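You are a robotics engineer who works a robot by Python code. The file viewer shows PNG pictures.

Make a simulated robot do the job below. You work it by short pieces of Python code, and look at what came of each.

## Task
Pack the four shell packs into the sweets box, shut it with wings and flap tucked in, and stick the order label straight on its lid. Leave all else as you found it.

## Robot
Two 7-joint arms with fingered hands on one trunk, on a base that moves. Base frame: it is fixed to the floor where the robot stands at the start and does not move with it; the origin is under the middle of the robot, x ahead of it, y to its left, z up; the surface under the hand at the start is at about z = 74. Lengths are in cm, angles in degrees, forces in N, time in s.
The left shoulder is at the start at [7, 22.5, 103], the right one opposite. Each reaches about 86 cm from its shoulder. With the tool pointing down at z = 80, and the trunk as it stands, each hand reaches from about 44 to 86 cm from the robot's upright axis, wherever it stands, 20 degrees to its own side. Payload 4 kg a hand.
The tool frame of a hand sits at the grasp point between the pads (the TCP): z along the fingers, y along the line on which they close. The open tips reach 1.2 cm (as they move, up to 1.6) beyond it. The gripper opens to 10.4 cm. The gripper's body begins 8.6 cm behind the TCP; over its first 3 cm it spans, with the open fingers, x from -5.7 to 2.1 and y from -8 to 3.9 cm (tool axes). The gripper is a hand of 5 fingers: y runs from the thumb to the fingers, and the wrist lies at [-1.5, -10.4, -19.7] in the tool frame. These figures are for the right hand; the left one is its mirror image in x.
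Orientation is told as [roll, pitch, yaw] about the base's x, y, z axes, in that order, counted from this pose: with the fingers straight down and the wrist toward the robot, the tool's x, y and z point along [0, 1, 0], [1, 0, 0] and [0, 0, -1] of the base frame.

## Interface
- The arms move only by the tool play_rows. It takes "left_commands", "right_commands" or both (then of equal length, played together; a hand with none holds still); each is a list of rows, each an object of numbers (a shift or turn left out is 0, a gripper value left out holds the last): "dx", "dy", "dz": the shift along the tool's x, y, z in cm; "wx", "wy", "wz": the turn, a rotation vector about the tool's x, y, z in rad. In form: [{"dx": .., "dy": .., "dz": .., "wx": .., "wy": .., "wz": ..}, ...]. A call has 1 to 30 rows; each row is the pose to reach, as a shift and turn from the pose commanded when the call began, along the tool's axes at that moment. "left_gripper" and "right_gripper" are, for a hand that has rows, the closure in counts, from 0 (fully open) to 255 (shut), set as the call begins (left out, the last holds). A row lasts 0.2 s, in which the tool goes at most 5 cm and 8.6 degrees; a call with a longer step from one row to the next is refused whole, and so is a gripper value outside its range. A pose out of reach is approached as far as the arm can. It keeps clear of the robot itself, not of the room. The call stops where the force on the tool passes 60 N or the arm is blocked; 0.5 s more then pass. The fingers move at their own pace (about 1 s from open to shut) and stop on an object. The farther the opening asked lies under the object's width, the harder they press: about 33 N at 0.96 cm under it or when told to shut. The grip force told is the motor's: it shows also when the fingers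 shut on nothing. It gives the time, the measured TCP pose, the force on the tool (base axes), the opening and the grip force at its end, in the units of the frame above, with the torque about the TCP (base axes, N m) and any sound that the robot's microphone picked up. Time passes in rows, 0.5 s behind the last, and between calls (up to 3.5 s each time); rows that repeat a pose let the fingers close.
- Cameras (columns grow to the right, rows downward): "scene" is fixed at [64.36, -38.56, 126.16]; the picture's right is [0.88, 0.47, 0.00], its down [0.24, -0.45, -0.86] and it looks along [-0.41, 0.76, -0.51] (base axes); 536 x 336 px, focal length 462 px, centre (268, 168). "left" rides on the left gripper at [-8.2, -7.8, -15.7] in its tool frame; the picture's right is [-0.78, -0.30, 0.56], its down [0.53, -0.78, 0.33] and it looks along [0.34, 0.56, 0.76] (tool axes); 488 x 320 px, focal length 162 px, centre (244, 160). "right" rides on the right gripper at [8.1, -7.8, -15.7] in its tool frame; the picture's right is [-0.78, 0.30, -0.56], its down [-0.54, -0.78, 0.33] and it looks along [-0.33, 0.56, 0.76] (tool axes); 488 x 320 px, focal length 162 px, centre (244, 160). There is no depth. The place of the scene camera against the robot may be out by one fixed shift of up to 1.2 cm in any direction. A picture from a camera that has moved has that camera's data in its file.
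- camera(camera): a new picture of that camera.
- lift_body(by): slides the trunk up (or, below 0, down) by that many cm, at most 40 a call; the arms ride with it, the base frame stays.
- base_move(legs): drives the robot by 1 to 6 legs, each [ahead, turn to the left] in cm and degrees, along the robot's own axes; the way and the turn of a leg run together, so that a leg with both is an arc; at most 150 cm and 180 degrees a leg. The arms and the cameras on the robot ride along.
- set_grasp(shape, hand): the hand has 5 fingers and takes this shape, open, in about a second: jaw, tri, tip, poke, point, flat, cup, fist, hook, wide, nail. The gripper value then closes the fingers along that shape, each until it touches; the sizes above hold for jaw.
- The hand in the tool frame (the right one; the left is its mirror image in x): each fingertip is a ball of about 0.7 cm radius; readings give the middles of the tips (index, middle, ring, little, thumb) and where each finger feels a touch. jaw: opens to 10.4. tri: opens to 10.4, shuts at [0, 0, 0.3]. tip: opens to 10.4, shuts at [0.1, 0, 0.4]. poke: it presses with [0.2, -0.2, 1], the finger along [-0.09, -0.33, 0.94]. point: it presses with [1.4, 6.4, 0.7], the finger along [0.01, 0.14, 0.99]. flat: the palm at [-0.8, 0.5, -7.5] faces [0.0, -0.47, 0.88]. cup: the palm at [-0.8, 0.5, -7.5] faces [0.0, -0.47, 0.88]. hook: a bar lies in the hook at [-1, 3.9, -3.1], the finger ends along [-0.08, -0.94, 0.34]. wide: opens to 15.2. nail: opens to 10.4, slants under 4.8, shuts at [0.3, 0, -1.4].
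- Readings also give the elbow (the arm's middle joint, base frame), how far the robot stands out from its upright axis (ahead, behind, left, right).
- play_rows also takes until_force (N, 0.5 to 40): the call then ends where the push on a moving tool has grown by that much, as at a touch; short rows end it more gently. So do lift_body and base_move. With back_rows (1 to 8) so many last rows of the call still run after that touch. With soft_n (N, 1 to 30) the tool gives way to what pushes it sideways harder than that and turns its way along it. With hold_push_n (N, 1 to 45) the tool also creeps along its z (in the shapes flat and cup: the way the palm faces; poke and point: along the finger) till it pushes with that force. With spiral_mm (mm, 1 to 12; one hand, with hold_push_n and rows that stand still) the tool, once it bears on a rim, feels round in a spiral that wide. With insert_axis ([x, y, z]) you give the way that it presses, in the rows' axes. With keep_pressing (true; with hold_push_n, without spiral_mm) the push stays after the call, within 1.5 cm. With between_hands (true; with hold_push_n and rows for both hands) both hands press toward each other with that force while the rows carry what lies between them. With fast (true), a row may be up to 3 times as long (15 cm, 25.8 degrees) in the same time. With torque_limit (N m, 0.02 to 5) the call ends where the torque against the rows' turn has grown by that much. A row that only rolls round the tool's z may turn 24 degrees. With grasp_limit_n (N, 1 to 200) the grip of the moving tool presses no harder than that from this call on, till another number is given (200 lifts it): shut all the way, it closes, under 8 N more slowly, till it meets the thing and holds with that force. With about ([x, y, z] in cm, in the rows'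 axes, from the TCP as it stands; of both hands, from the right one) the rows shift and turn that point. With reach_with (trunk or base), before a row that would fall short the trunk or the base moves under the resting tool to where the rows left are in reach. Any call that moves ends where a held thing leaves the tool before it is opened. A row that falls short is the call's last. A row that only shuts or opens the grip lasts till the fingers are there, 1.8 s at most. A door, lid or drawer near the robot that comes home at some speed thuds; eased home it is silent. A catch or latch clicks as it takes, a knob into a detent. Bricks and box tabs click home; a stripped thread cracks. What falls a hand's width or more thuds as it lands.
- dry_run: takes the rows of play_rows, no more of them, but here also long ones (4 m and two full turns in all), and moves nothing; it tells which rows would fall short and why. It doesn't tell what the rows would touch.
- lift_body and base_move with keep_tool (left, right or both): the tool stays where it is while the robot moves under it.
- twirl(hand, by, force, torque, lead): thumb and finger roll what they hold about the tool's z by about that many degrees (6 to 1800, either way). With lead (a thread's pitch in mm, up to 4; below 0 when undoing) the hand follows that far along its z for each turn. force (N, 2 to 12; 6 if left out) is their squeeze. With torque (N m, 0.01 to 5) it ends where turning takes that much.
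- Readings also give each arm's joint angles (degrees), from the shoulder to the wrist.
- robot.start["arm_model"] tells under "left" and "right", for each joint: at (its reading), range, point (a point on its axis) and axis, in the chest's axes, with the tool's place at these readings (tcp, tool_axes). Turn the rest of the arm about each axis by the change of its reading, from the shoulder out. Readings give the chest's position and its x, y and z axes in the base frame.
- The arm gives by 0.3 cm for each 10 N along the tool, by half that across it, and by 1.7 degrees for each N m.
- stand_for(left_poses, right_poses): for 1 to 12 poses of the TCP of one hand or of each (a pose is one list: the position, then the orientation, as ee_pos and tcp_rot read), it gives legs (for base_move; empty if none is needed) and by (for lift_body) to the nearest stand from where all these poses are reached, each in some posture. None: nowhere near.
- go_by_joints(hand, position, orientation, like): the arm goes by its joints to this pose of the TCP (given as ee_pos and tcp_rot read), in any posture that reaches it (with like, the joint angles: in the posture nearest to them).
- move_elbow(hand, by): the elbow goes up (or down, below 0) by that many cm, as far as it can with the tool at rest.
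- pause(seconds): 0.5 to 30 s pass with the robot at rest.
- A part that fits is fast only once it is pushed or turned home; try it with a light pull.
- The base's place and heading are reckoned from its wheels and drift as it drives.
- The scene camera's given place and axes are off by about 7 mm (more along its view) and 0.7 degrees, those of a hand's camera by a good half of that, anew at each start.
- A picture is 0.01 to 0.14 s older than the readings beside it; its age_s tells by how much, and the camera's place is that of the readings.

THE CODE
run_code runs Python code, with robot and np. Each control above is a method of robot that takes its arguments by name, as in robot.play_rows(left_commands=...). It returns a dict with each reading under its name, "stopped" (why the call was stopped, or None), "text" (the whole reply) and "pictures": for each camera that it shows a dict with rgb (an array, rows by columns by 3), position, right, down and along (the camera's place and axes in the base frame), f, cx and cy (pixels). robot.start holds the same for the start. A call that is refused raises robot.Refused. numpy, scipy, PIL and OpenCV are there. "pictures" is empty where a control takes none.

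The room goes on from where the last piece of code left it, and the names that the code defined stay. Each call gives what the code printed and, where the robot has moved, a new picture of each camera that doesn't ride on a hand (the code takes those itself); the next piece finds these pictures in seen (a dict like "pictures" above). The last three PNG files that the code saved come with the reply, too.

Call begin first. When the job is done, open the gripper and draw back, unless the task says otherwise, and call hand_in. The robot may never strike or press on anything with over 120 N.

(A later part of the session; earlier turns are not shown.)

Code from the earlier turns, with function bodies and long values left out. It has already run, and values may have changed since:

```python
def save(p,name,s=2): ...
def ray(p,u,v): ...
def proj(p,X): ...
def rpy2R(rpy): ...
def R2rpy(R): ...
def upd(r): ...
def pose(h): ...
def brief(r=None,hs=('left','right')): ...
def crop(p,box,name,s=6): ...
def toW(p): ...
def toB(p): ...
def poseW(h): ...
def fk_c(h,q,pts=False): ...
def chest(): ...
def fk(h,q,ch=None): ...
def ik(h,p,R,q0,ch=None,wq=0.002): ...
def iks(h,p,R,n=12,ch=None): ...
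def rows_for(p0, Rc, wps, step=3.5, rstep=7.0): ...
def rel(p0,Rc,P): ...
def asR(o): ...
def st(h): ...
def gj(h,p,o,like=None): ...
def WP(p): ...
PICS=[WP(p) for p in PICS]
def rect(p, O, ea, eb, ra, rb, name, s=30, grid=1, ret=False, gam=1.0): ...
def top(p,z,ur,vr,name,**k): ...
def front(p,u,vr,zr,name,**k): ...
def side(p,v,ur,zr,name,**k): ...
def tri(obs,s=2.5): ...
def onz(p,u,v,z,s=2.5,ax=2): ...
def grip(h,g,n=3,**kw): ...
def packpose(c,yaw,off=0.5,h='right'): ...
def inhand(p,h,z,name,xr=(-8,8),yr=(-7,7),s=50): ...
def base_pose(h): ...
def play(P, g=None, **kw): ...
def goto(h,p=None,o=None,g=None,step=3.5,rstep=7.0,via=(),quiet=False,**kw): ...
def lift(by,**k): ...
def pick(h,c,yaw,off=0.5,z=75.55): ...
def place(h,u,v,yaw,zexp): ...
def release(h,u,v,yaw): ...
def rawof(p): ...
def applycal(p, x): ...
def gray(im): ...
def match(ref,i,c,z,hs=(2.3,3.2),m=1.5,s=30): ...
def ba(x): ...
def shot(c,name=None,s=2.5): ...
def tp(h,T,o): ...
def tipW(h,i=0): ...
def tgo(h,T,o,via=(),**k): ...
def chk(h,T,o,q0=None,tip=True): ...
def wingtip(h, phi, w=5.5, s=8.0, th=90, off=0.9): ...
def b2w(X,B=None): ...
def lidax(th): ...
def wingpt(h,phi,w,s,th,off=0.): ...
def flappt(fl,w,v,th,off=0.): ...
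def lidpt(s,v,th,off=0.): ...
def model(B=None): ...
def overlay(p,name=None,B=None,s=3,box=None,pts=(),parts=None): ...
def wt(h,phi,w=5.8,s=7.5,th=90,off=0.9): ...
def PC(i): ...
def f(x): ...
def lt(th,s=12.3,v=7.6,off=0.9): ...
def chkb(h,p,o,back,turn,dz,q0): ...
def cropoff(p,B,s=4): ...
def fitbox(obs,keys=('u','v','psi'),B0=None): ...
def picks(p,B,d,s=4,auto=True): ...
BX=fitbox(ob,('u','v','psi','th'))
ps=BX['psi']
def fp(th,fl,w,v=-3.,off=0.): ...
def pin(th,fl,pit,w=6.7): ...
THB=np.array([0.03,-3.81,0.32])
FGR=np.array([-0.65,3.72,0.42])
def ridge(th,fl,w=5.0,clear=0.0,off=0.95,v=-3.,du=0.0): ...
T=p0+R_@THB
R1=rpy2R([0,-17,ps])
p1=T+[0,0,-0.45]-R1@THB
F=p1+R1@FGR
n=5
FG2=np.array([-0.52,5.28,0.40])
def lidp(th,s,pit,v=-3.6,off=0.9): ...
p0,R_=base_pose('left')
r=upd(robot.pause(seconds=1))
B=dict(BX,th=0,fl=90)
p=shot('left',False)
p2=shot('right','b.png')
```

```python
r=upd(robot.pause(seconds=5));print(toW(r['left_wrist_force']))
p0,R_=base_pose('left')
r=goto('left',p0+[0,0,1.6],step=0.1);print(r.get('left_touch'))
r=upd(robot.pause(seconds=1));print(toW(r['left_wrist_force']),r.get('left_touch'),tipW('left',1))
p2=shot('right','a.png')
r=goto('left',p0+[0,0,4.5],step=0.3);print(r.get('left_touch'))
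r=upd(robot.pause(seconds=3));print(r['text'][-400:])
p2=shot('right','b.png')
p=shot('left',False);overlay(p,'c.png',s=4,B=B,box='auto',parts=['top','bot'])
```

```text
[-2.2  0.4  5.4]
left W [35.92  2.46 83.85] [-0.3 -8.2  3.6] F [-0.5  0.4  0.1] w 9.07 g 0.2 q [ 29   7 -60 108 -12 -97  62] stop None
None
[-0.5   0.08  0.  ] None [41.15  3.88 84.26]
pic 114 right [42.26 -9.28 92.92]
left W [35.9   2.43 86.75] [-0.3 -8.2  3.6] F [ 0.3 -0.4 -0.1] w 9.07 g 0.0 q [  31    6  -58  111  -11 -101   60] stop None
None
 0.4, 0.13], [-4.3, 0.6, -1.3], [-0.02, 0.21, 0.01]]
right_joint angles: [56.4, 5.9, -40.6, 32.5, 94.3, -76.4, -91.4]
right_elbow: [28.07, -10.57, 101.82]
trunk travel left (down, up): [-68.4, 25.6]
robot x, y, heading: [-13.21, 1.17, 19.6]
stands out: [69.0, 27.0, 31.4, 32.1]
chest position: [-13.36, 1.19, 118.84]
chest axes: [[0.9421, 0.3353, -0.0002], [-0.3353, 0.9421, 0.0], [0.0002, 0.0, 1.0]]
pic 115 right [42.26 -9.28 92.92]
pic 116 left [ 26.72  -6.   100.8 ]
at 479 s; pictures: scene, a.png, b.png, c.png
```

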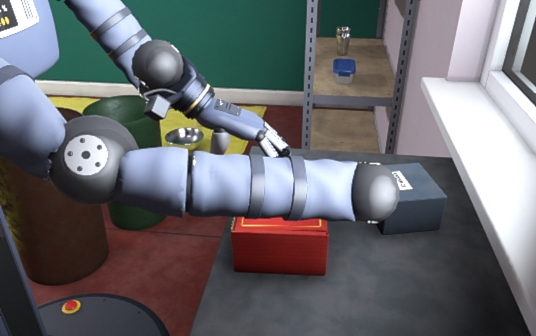

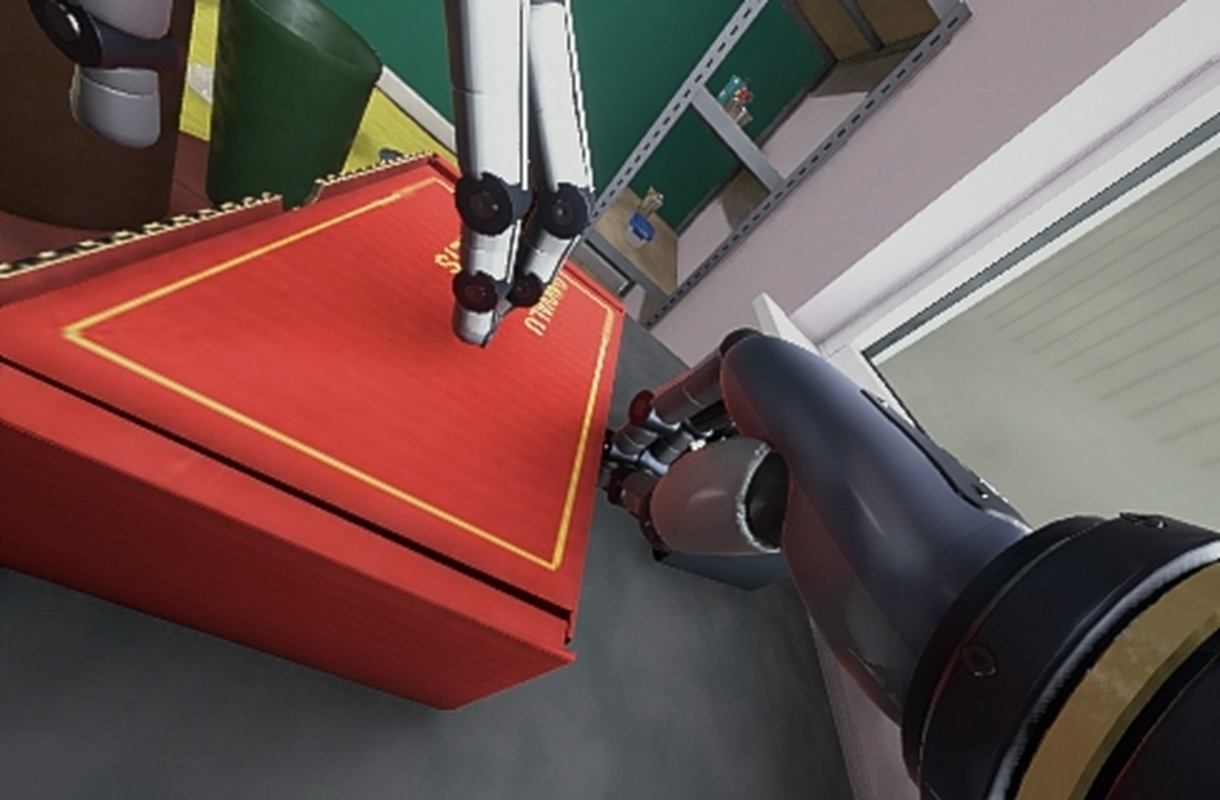

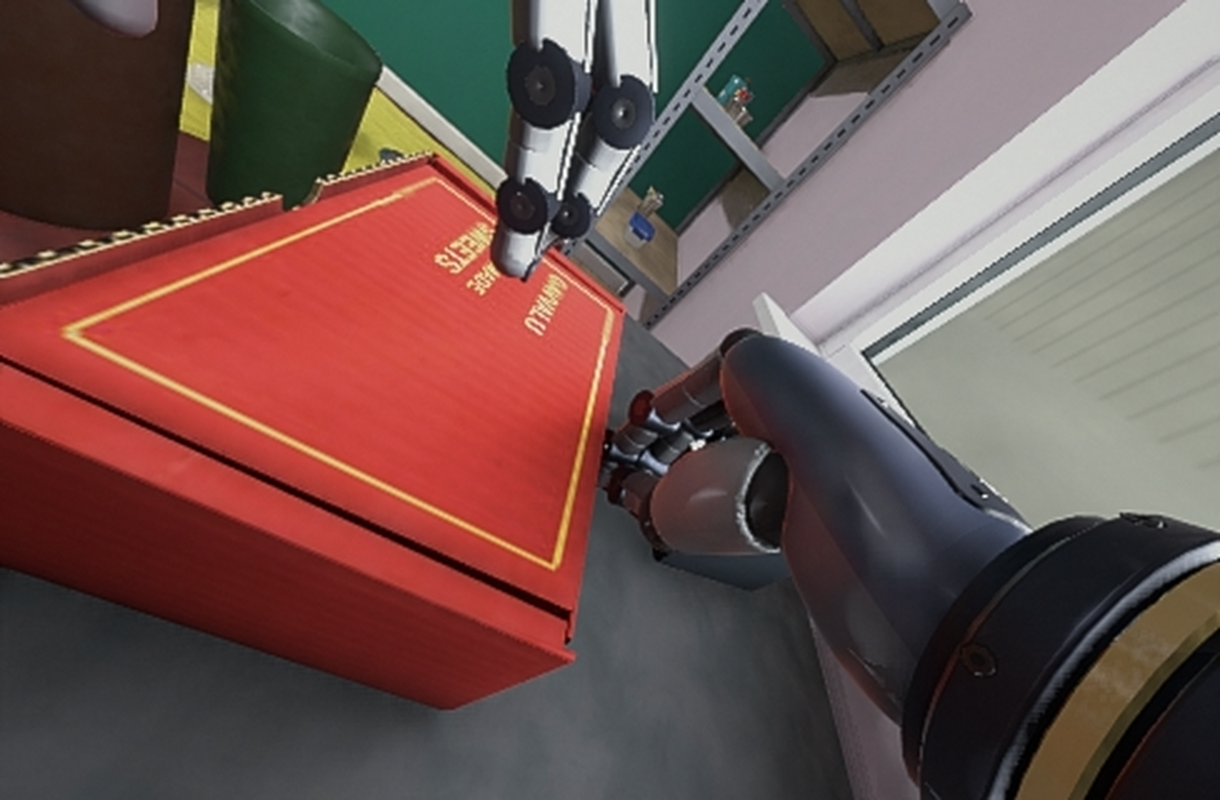

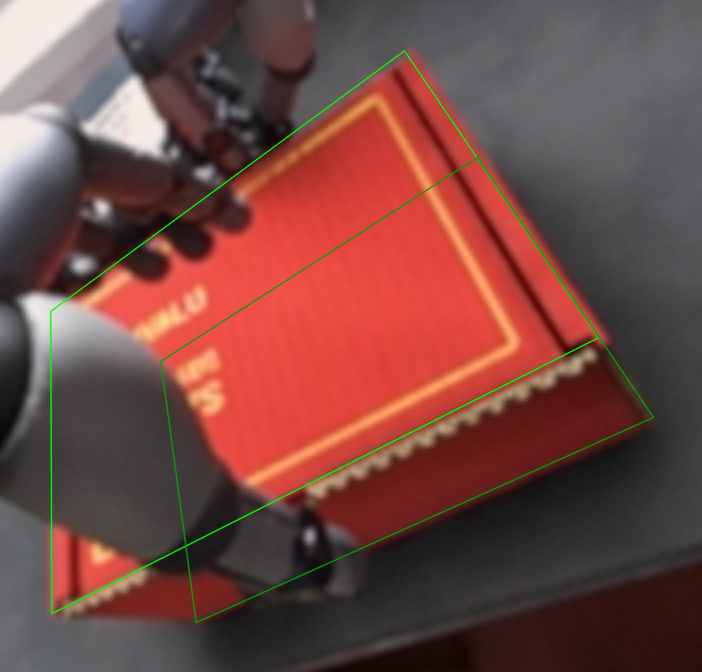

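```python
goto('left',[36,30,94],[0,-15,-30],via=[([36,8,92],None)])
p0,R_=base_pose('right')
goto('right',[50,-12,90],[0,-15,80],via=[(p0+[0.8,0,0],None),(p0+[0.8,-2,5],None)],step=1.5)
goto('right',[50,-2,92],[0,0,10],g=0)
p=shot('right');top(p,82.3,(30,52),(-8,20),'a.png',s=35)
top(p,81.6,(50,72),(2,24),'b.png',s=40)
```

```text
left W [35.85 30.03 93.96] [  0.1 -15.1 -30.1] F [0.4 0.1 0.4] w 9.07 g 0.1 q [  9  68 -17 129  55 -48  17] stop None
right W [ 49.98 -12.04  90.04] [ -0.3 -14.9  80.2] F [ 0.6 -0.7  0.7] w 0.0 g 20.3 q [ 52  30 -36  63  94 -79 -68] stop None
right W [49.94 -2.01 91.94] [-0.1 -0.1 10.1] F [-0.9  0.   1. ] w 9.65 g 0.0 q [ 54  20 -50  92  30 -83  38] stop None
pic 117 right [ 41.2    5.11 107.46]
at 489 s; pictures: scene, right.png, a.png, b.png
```

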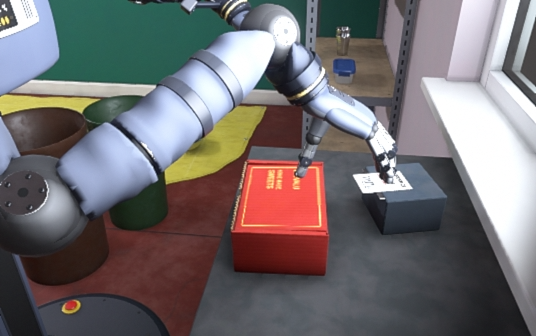

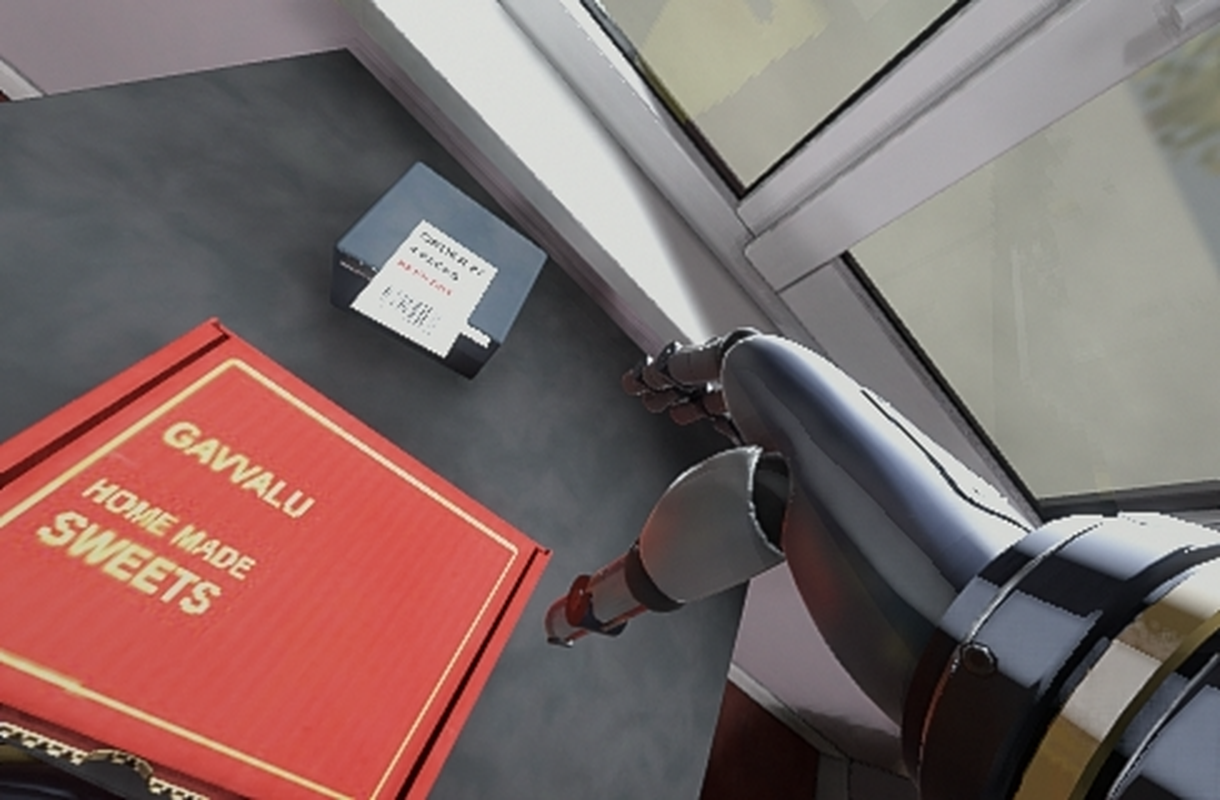

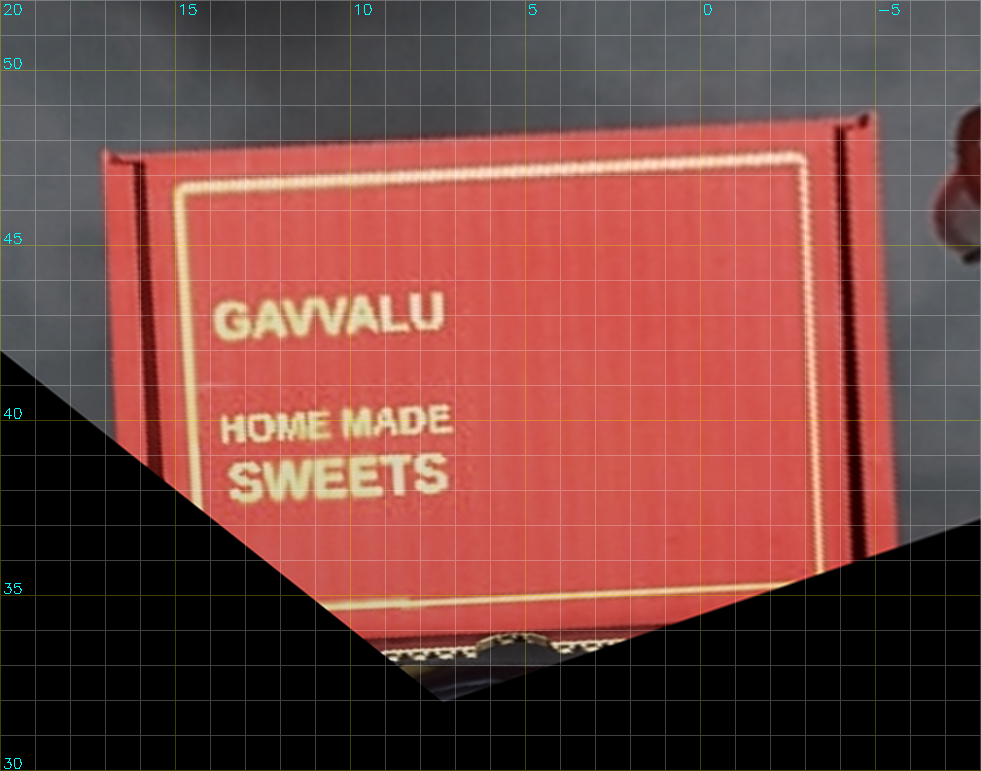

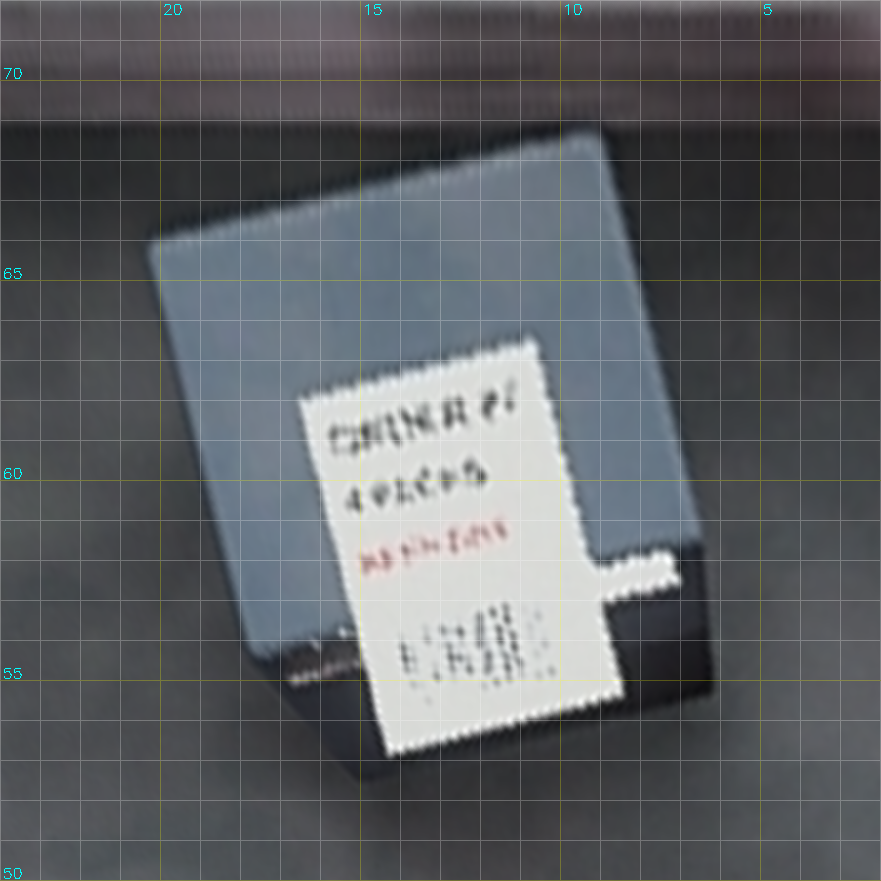

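```python
r=upd(robot.set_grasp(shape='tri',hand='right'));print(r['right_fingertips'],r['right_width'])
for g_ in [200,255,190]:
    r=grip('right',g_,n=5,grasp_limit_n=10);print(g_,r['right_fingertips'],r['right_width'])
goto('right',[56,-4,88],[0,-35,60],via=[([52,-6,91],[0,-15,35])])
pA=shot('right');top(pA,81.6,(50,66),(4,20),'a.png',s=45)
goto('right',[53,4,89],[0,-38,13.7],via=[([54,-2,90],[0,-35,40])])
pB=shot('right',False);top(pB,81.6,(50,66),(4,20),'b.png',s=45)
```

```text
[[0.94, 5.79, 0.3], [-0.85, 5.91, 0.42], [-2.5, -0.66, -5.31], [-3.66, -0.97, -5.7], [0.01, -5.83, 0.2]] 10.15
200 [[0.89, 1.78, 0.43], [-0.92, 1.8, 0.31], [-2.44, -0.69, -5.61], [-3.68, -0.82, -6.16], [0.01, -1.87, 0.3]] 2.06
255 [[0.82, -0.04, 0.32], [-0.92, 0.23, 0.31], [-2.4, -0.52, -6.31], [-3.6, -0.71, -6.75], [-0.1, -0.56, 0.26]] 0.0
190 [[0.86, 2.01, 0.37], [-0.77, 2.14, 0.36], [-2.61, -0.71, -5.61], [-3.62, -0.86, -6.25], [-0.07, -2.15, 0.33]] 2.6
right W [55.83 -4.02 87.98] [  0.3 -34.8  59.9] F [ 0.5  0.8 -0.7] w 2.6 g 0.1 q [ 45  24 -37  62 104 -48 -69] stop None
pic 118 right [ 41.05 -12.68  96.53]
right W [52.83  4.09 89.02] [  0.3 -38.2  13.3] F [ 0.2  0.7 -0.4] w 2.6 g 0.1 q [ 21   2 -30  94 -14 -40  26] stop None
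pic 119 right [35.9   8.56 96.86]
at 503 s; pictures: scene, right.png, a.png, b.png
```

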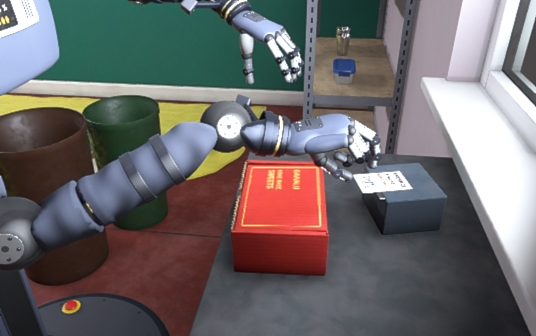

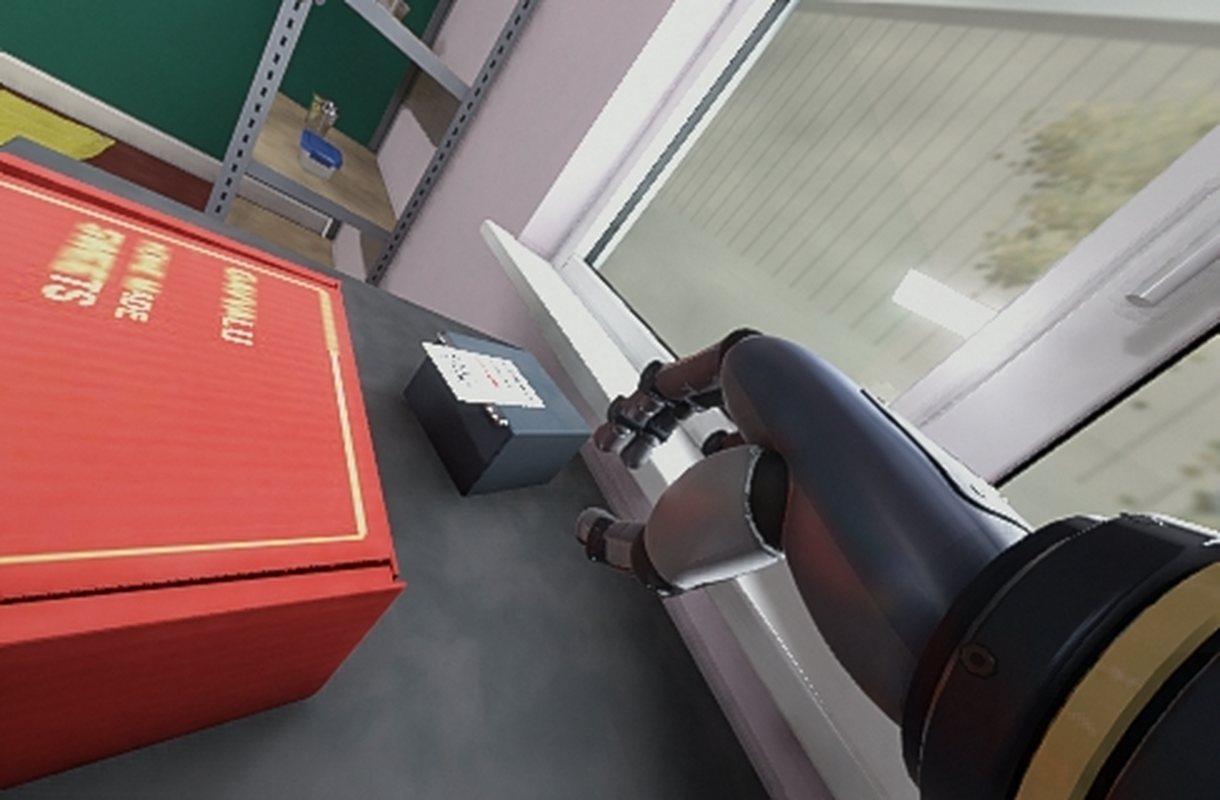

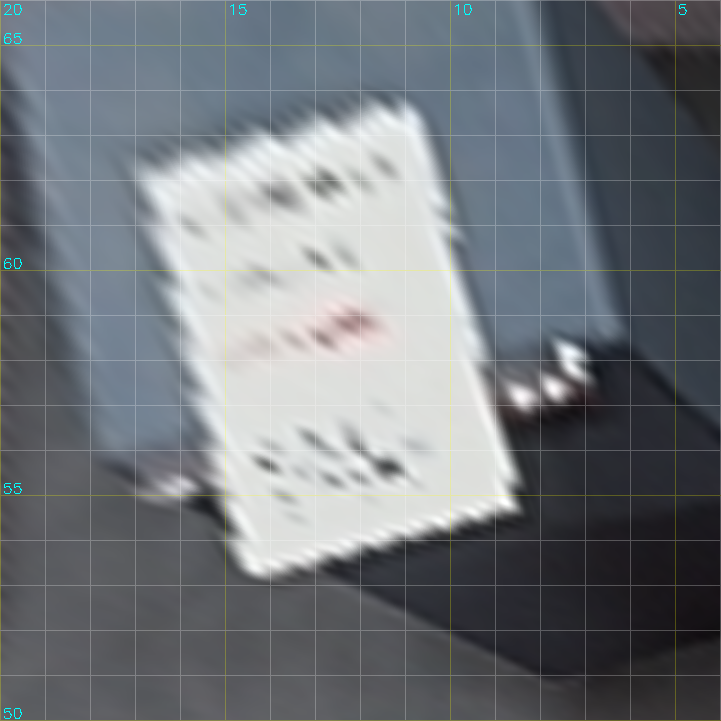

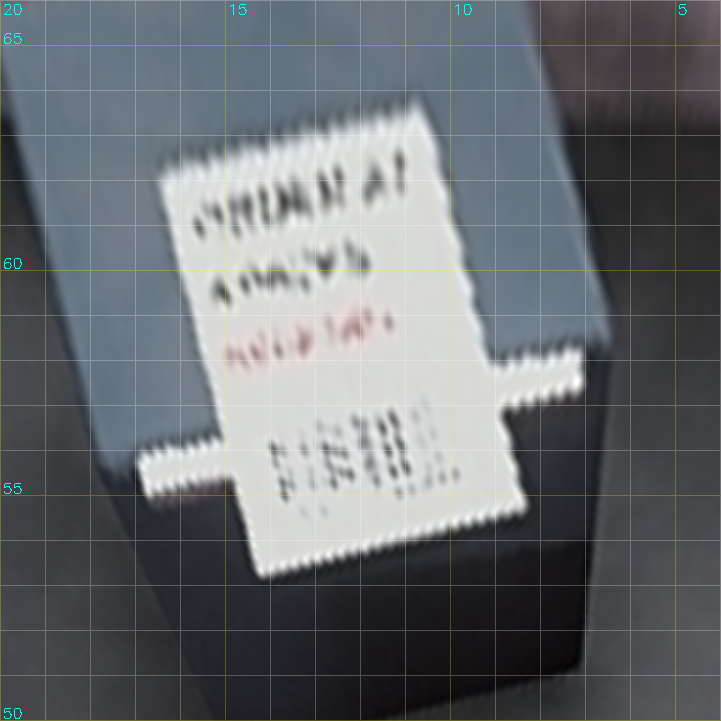

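```python
lift(6,keep_tool='both')
LY=13.7;LE=np.array([53.9,11.35,81.62]);LD=np.array([np.cos(np.radians(LY)),np.sin(np.radians(LY)),0]);UP=np.array([0,0,1.])
RL=rpy2R([0,-46,LY])
def thp(d,h,yt=-2.15,R=RL): return LE+LD*d+UP*h-R@np.array([0,yt,0.3])
goto('right',thp(-1.1,4.5),RL,step=1.5,until_force=3)
r=goto('right',thp(-1.1,-0.6),RL,step=0.4,until_force=2.5);print(r.get('right_touch'),tipW('right',4),r['right_elbow'])
p=shot('right','a.png');ps_=shot('scene',False);crop(ps_,(200,110,460,260),'b.png',5)
```

```text
chest [-12.11   5.71 124.82] None
right W [53.78 11.52 87.94] [ -0.1 -45.6  13.8] F [-0.4  0.6  0.5] w 2.6 g 0.0 q [ 20  -8 -33  72 -58 -22  63] stop None
right W [53.89 11.6  82.72] [ -0.4 -46.   13.9] F [ 0.1 -0.4  0.5] w 2.6 g 0.1 q [ 27  -1 -50  60 -74 -28  98] stop None
None [52.55 11.31 80.93] [15.34, -10.31, 95.94]
pic 120 right [36.26 15.88 88.19]
pic 121 scene [ 46.53 -60.08 126.28]
at 512 s; pictures: scene, a.png, b.png
```

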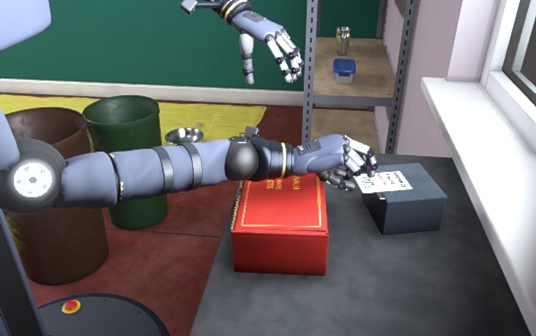

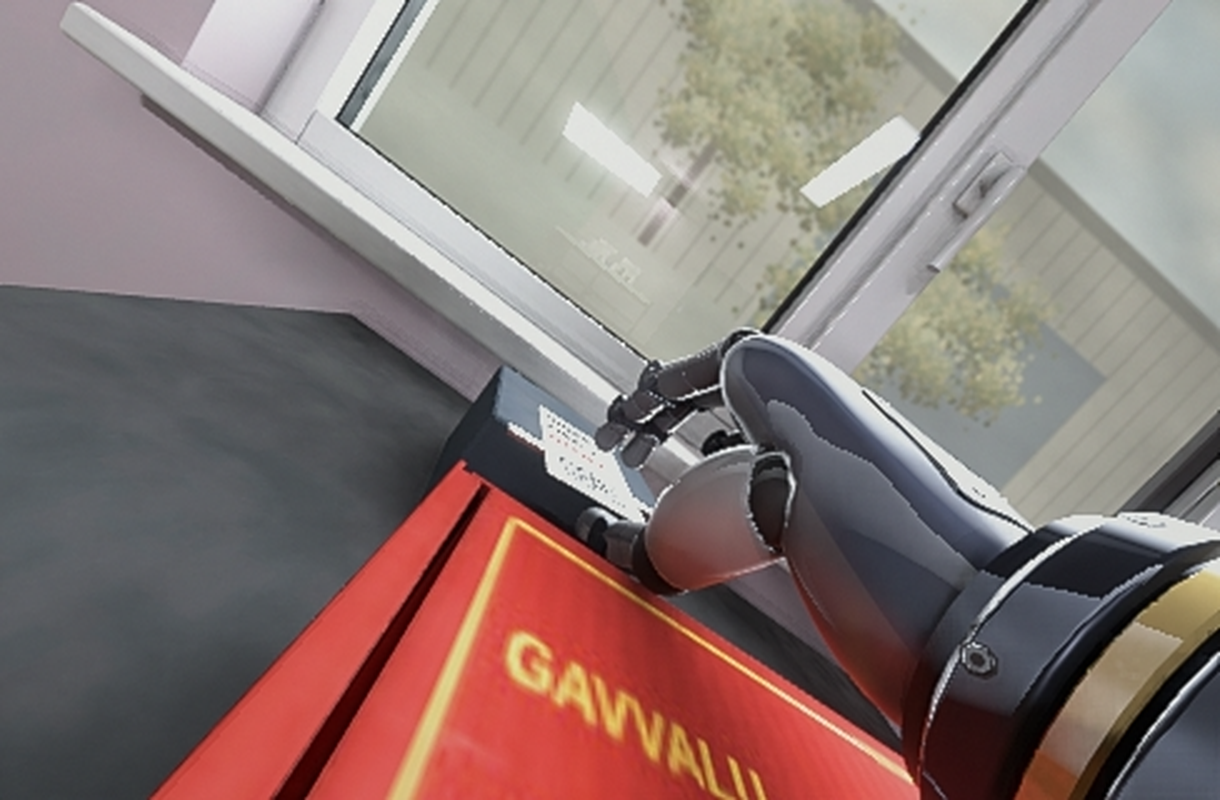

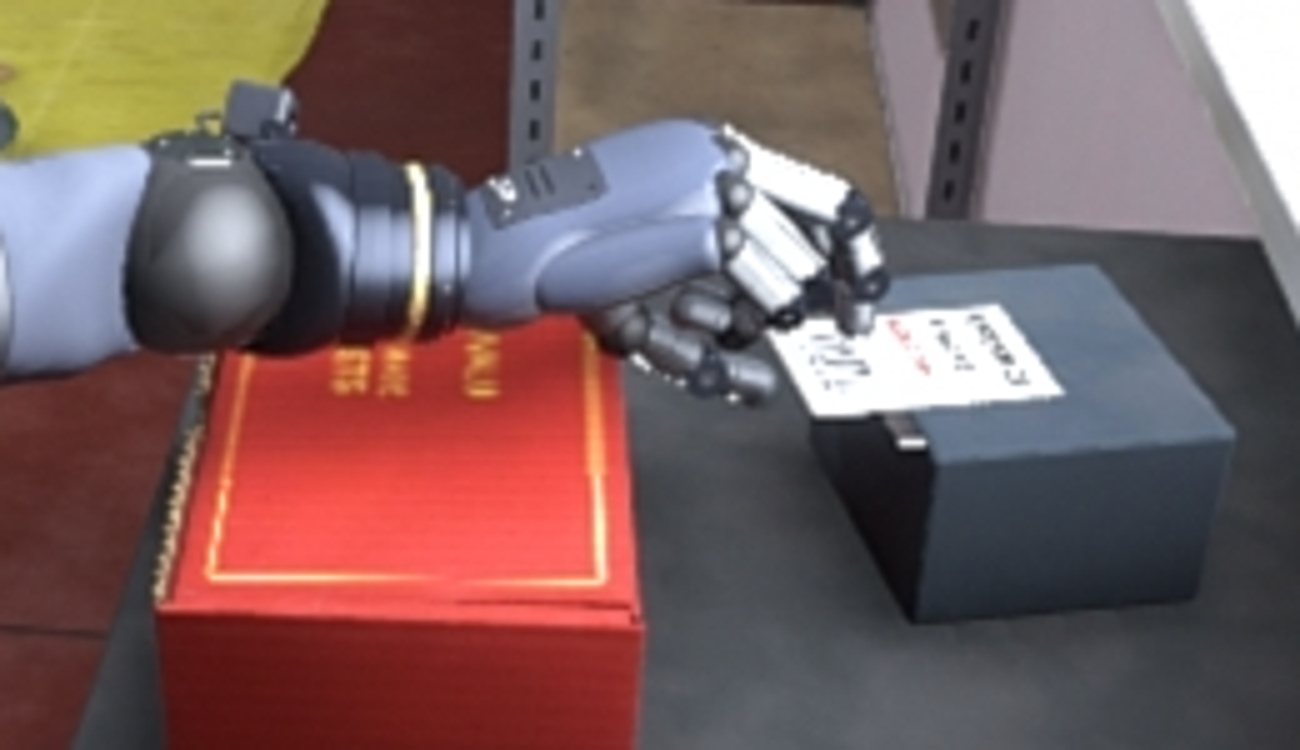

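```python
top(PICS[120],81.62,(50,66),(4,20),'c.png',s=45)
r=goto('right',thp(1.0,-1.2),RL,via=[(thp(-0.3,-0.95),RL)],step=0.2,until_force=2.5);print(r.get('right_touch'),tipW('right',4),(tipW('right',4)-LE)@LD,tipW('right',0),tipW('right',1))
p=shot('right',False);crop(p,(180,120,300,250),'a.png',8);ps_=shot('scene',False);crop(ps_,(300,120,440,230),'b.png',8)
```

```text
right W [56.05 11.87 82.17] [ -0.4 -46.   13.9] F [-0.2  0.1 -0.9] w 2.61 g 0.0 q [ 34  -2 -58  52 -73 -31 108] stop None
None [54.71 11.58 80.38] 0.8415932726973978 [57.46 13.11 83.35] [57.92 11.54 83.46]
pic 122 right [38.17 16.28 87.89]
pic 123 scene [ 46.53 -60.08 126.28]
at 515 s; pictures: scene, c.png, a.png, b.png
```

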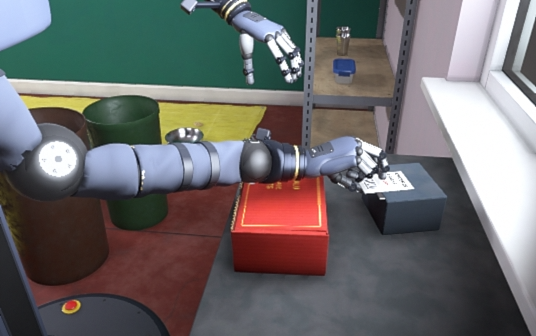

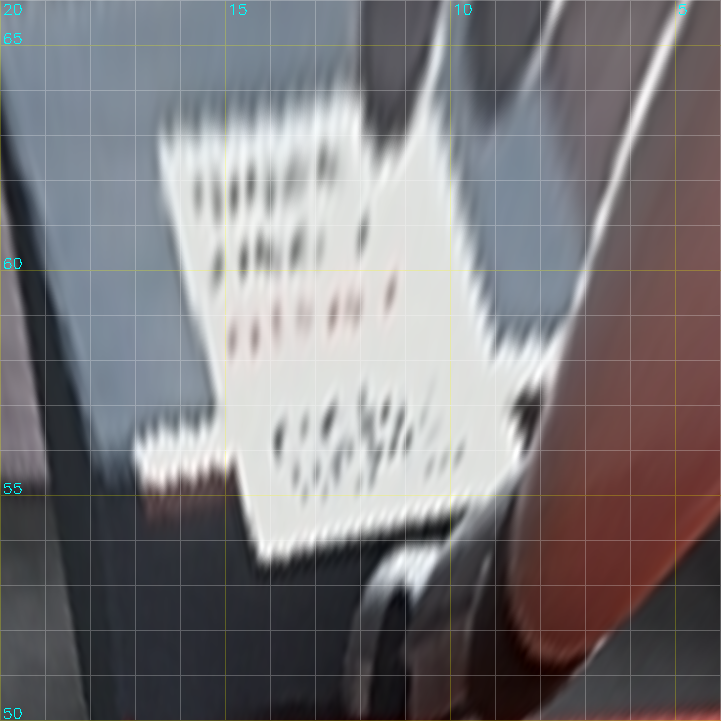

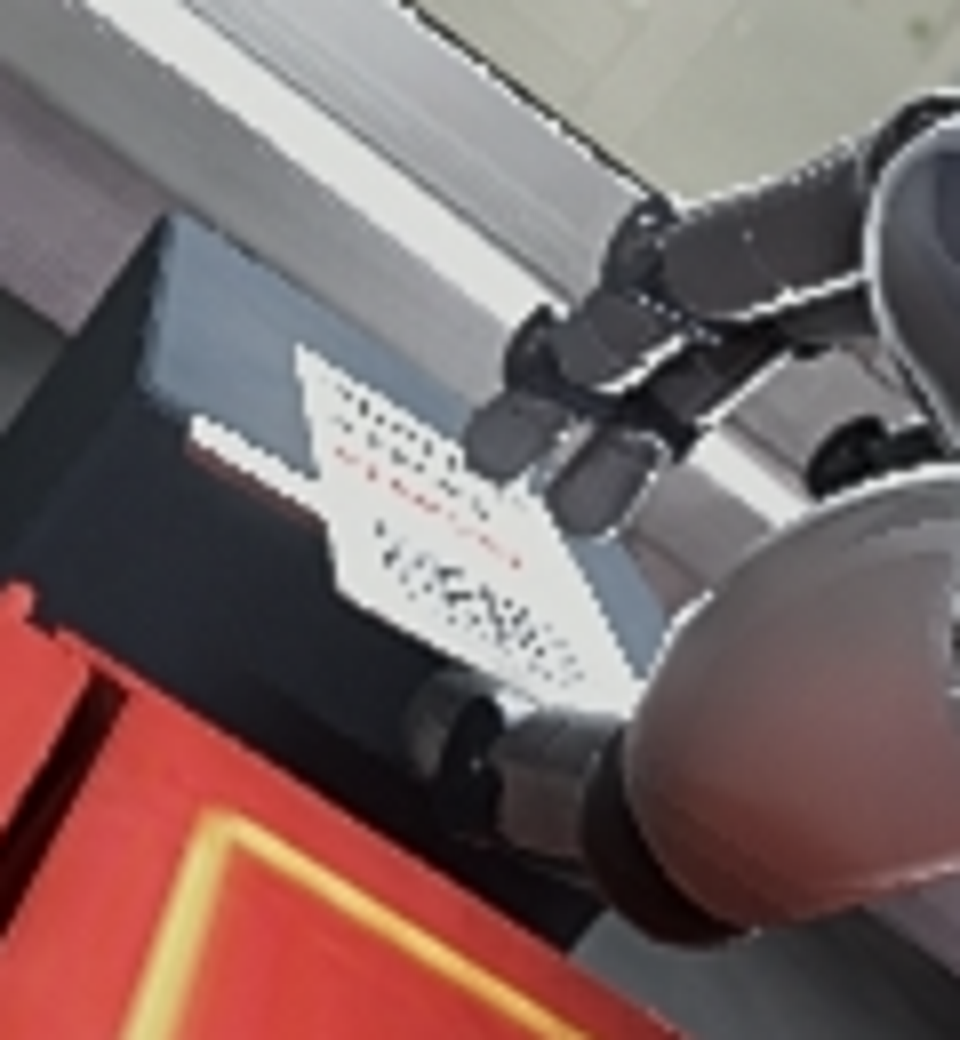

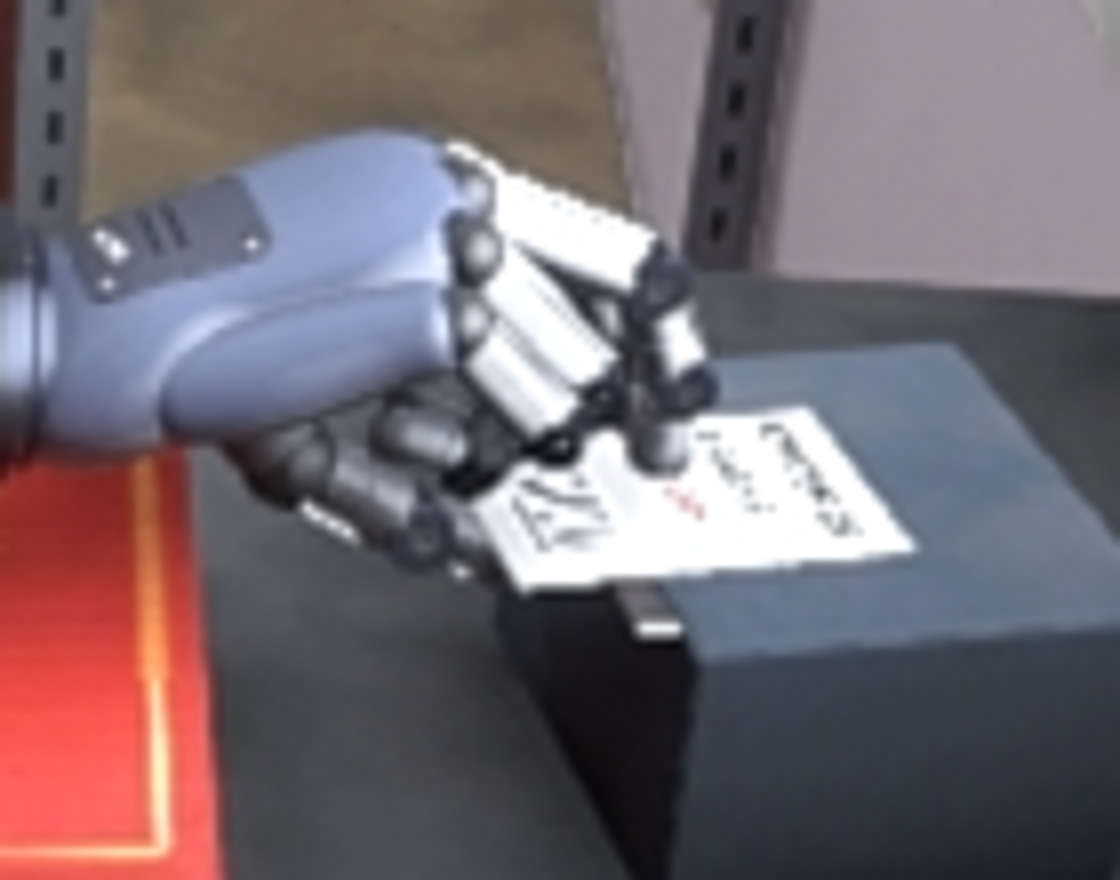

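```python
LE[2]=81.7
r=goto('right',thp(1.05,-1.15,-1.8),RL,g=205,step=0.2);print(r.get('right_touch'),tipW('right',4)-LE,r['right_fingertips'][4])
r=goto('right',thp(1.05,-0.6,-1.0),RL,g=222,step=0.2);print(r.get('right_touch'),tipW('right',4)-LE,r['right_fingertips'][4])
ps_=shot('scene',False);crop(ps_,(300,120,440,230),'c.png',8)
r=grip('right',255,n=10,grasp_limit_n=6);st('right');print(r.get('right_touch'),r['right_fingertips'],tipW('right',4)-LE,tipW('right',0)-LE)
p=shot('right',False);crop(p,(180,120,300,250),'a.png',8);ps_=shot('scene',False);crop(ps_,(300,120,440,230),'b.png',8)
```

```text
right W [55.77 11.98 82.07] [ -0.4 -46.   13.9] F [ 0.6 -0.2  0. ] w 2.2 g 0.0 q [ 34  -2 -58  52 -73 -32 108] stop None
None [ 0.98  0.39 -1.05] [-0.02, -1.66, 0.33]
right W [55.34 11.73 82.03] [ -0.3 -46.2  13.9] F [ 0.  -0.4  1.7] w 1.26 g 0.0 q [ 33  -1 -58  54 -72 -32 106] stop None
[[0.77, 0.56, 0.64], [-0.45, 0.91, 1.07], None, None, [0.16, -0.72, -0.73]] [ 0.87  0.28 -0.3 ] [0.04, -0.86, 0.02]
pic 124 scene [ 46.53 -60.08 126.28]
right W [55.22 11.84 82.24] [ -0.3 -46.4  13.9] F [0.5 0.6 0.5] w 0.34 g 5.8 q [ 33  -1 -58  54 -73 -32 106] stop None
[[0.78, 0.32, 0.66], [-0.43, 0.59, 1.09], None, None, [0.04, -0.71, -0.17]] [[0.83, 0.72, 0.38], [-0.92, 0.91, 0.3], [-2.56, -0.44, -6.52], [-3.74, -0.52, -6.98], [-0.04, -0.93, 0.26]] [ 0.89  0.34 -0.31] [1.88 1.48 0.8 ]
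pic 125 right [37.42 16.16 87.64]
pic 126 scene [ 46.53 -60.08 126.28]
at 519 s; pictures: scene, c.png, a.png, b.png
```

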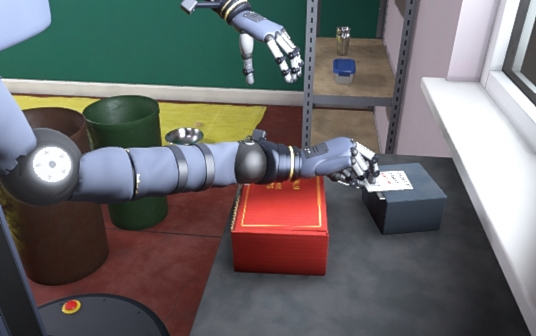

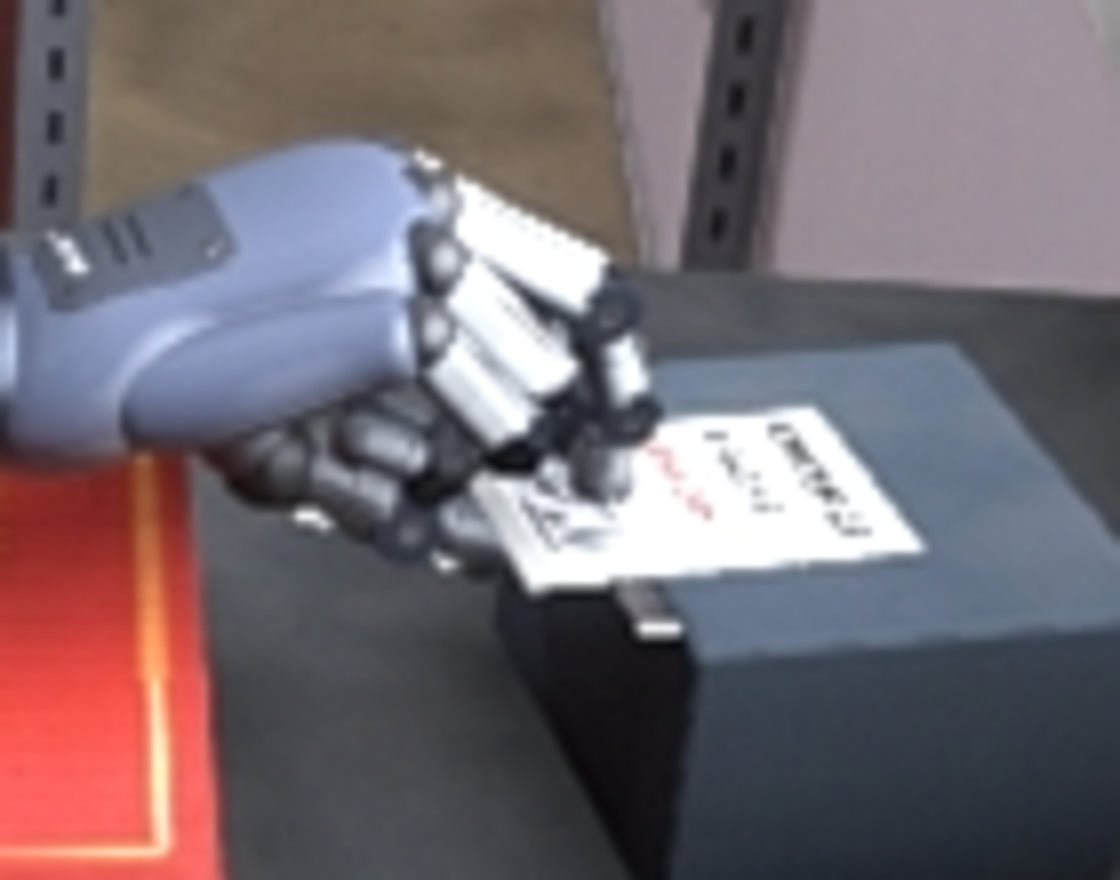

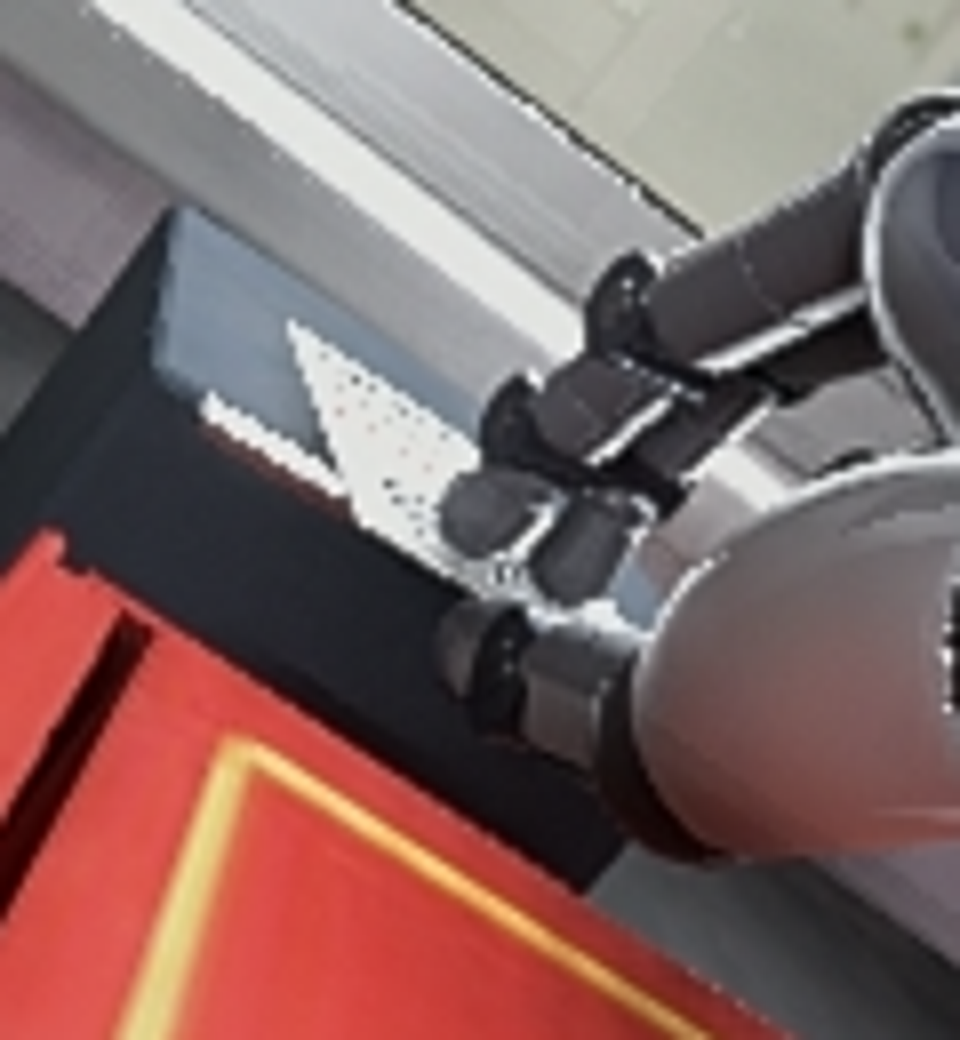

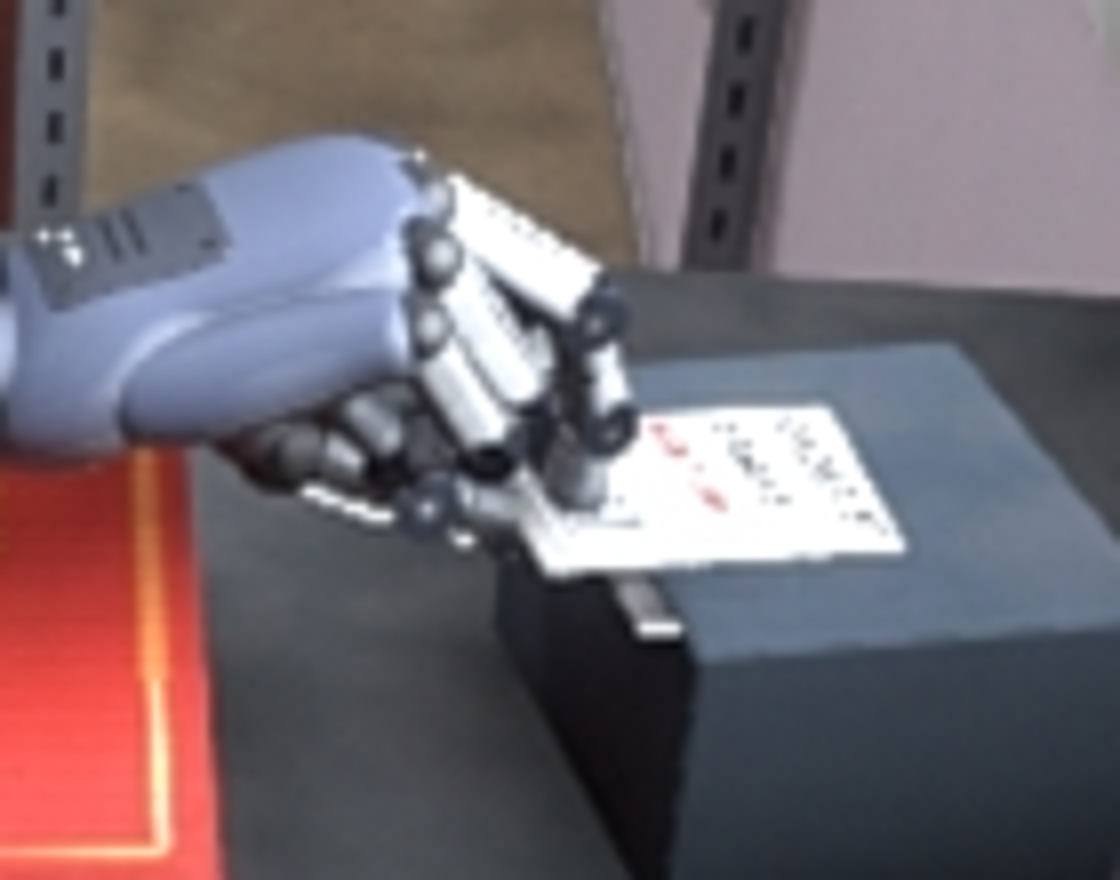

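```python
st('right'); st('left')
p=shot('scene',False); q=shot('right','r.png'); 
print(len(PICS))
top(p,81.7,(44,72),(-2,26),'t.png',s=25)
crop(p,(200,20,460,220),'c.png',4)
```

```text
right W [55.22 11.84 82.24] [ -0.3 -46.4  13.9] F [0.5 0.6 0.5] w 0.34 g 5.8 q [ 33  -1 -58  54 -73 -32 106] stop None
left W [35.77 29.99 94.04] [  0.1 -15.  -30. ] F [-0.5  1.2 -0.4] w 9.07 g 0.0 q [  4  64 -20 124  48 -41  16] stop None
pic 127 scene [ 46.53 -60.08 126.28]
pic 128 right [37.42 16.16 87.64]
129
at 519 s; pictures: r.png, t.png, c.png
```

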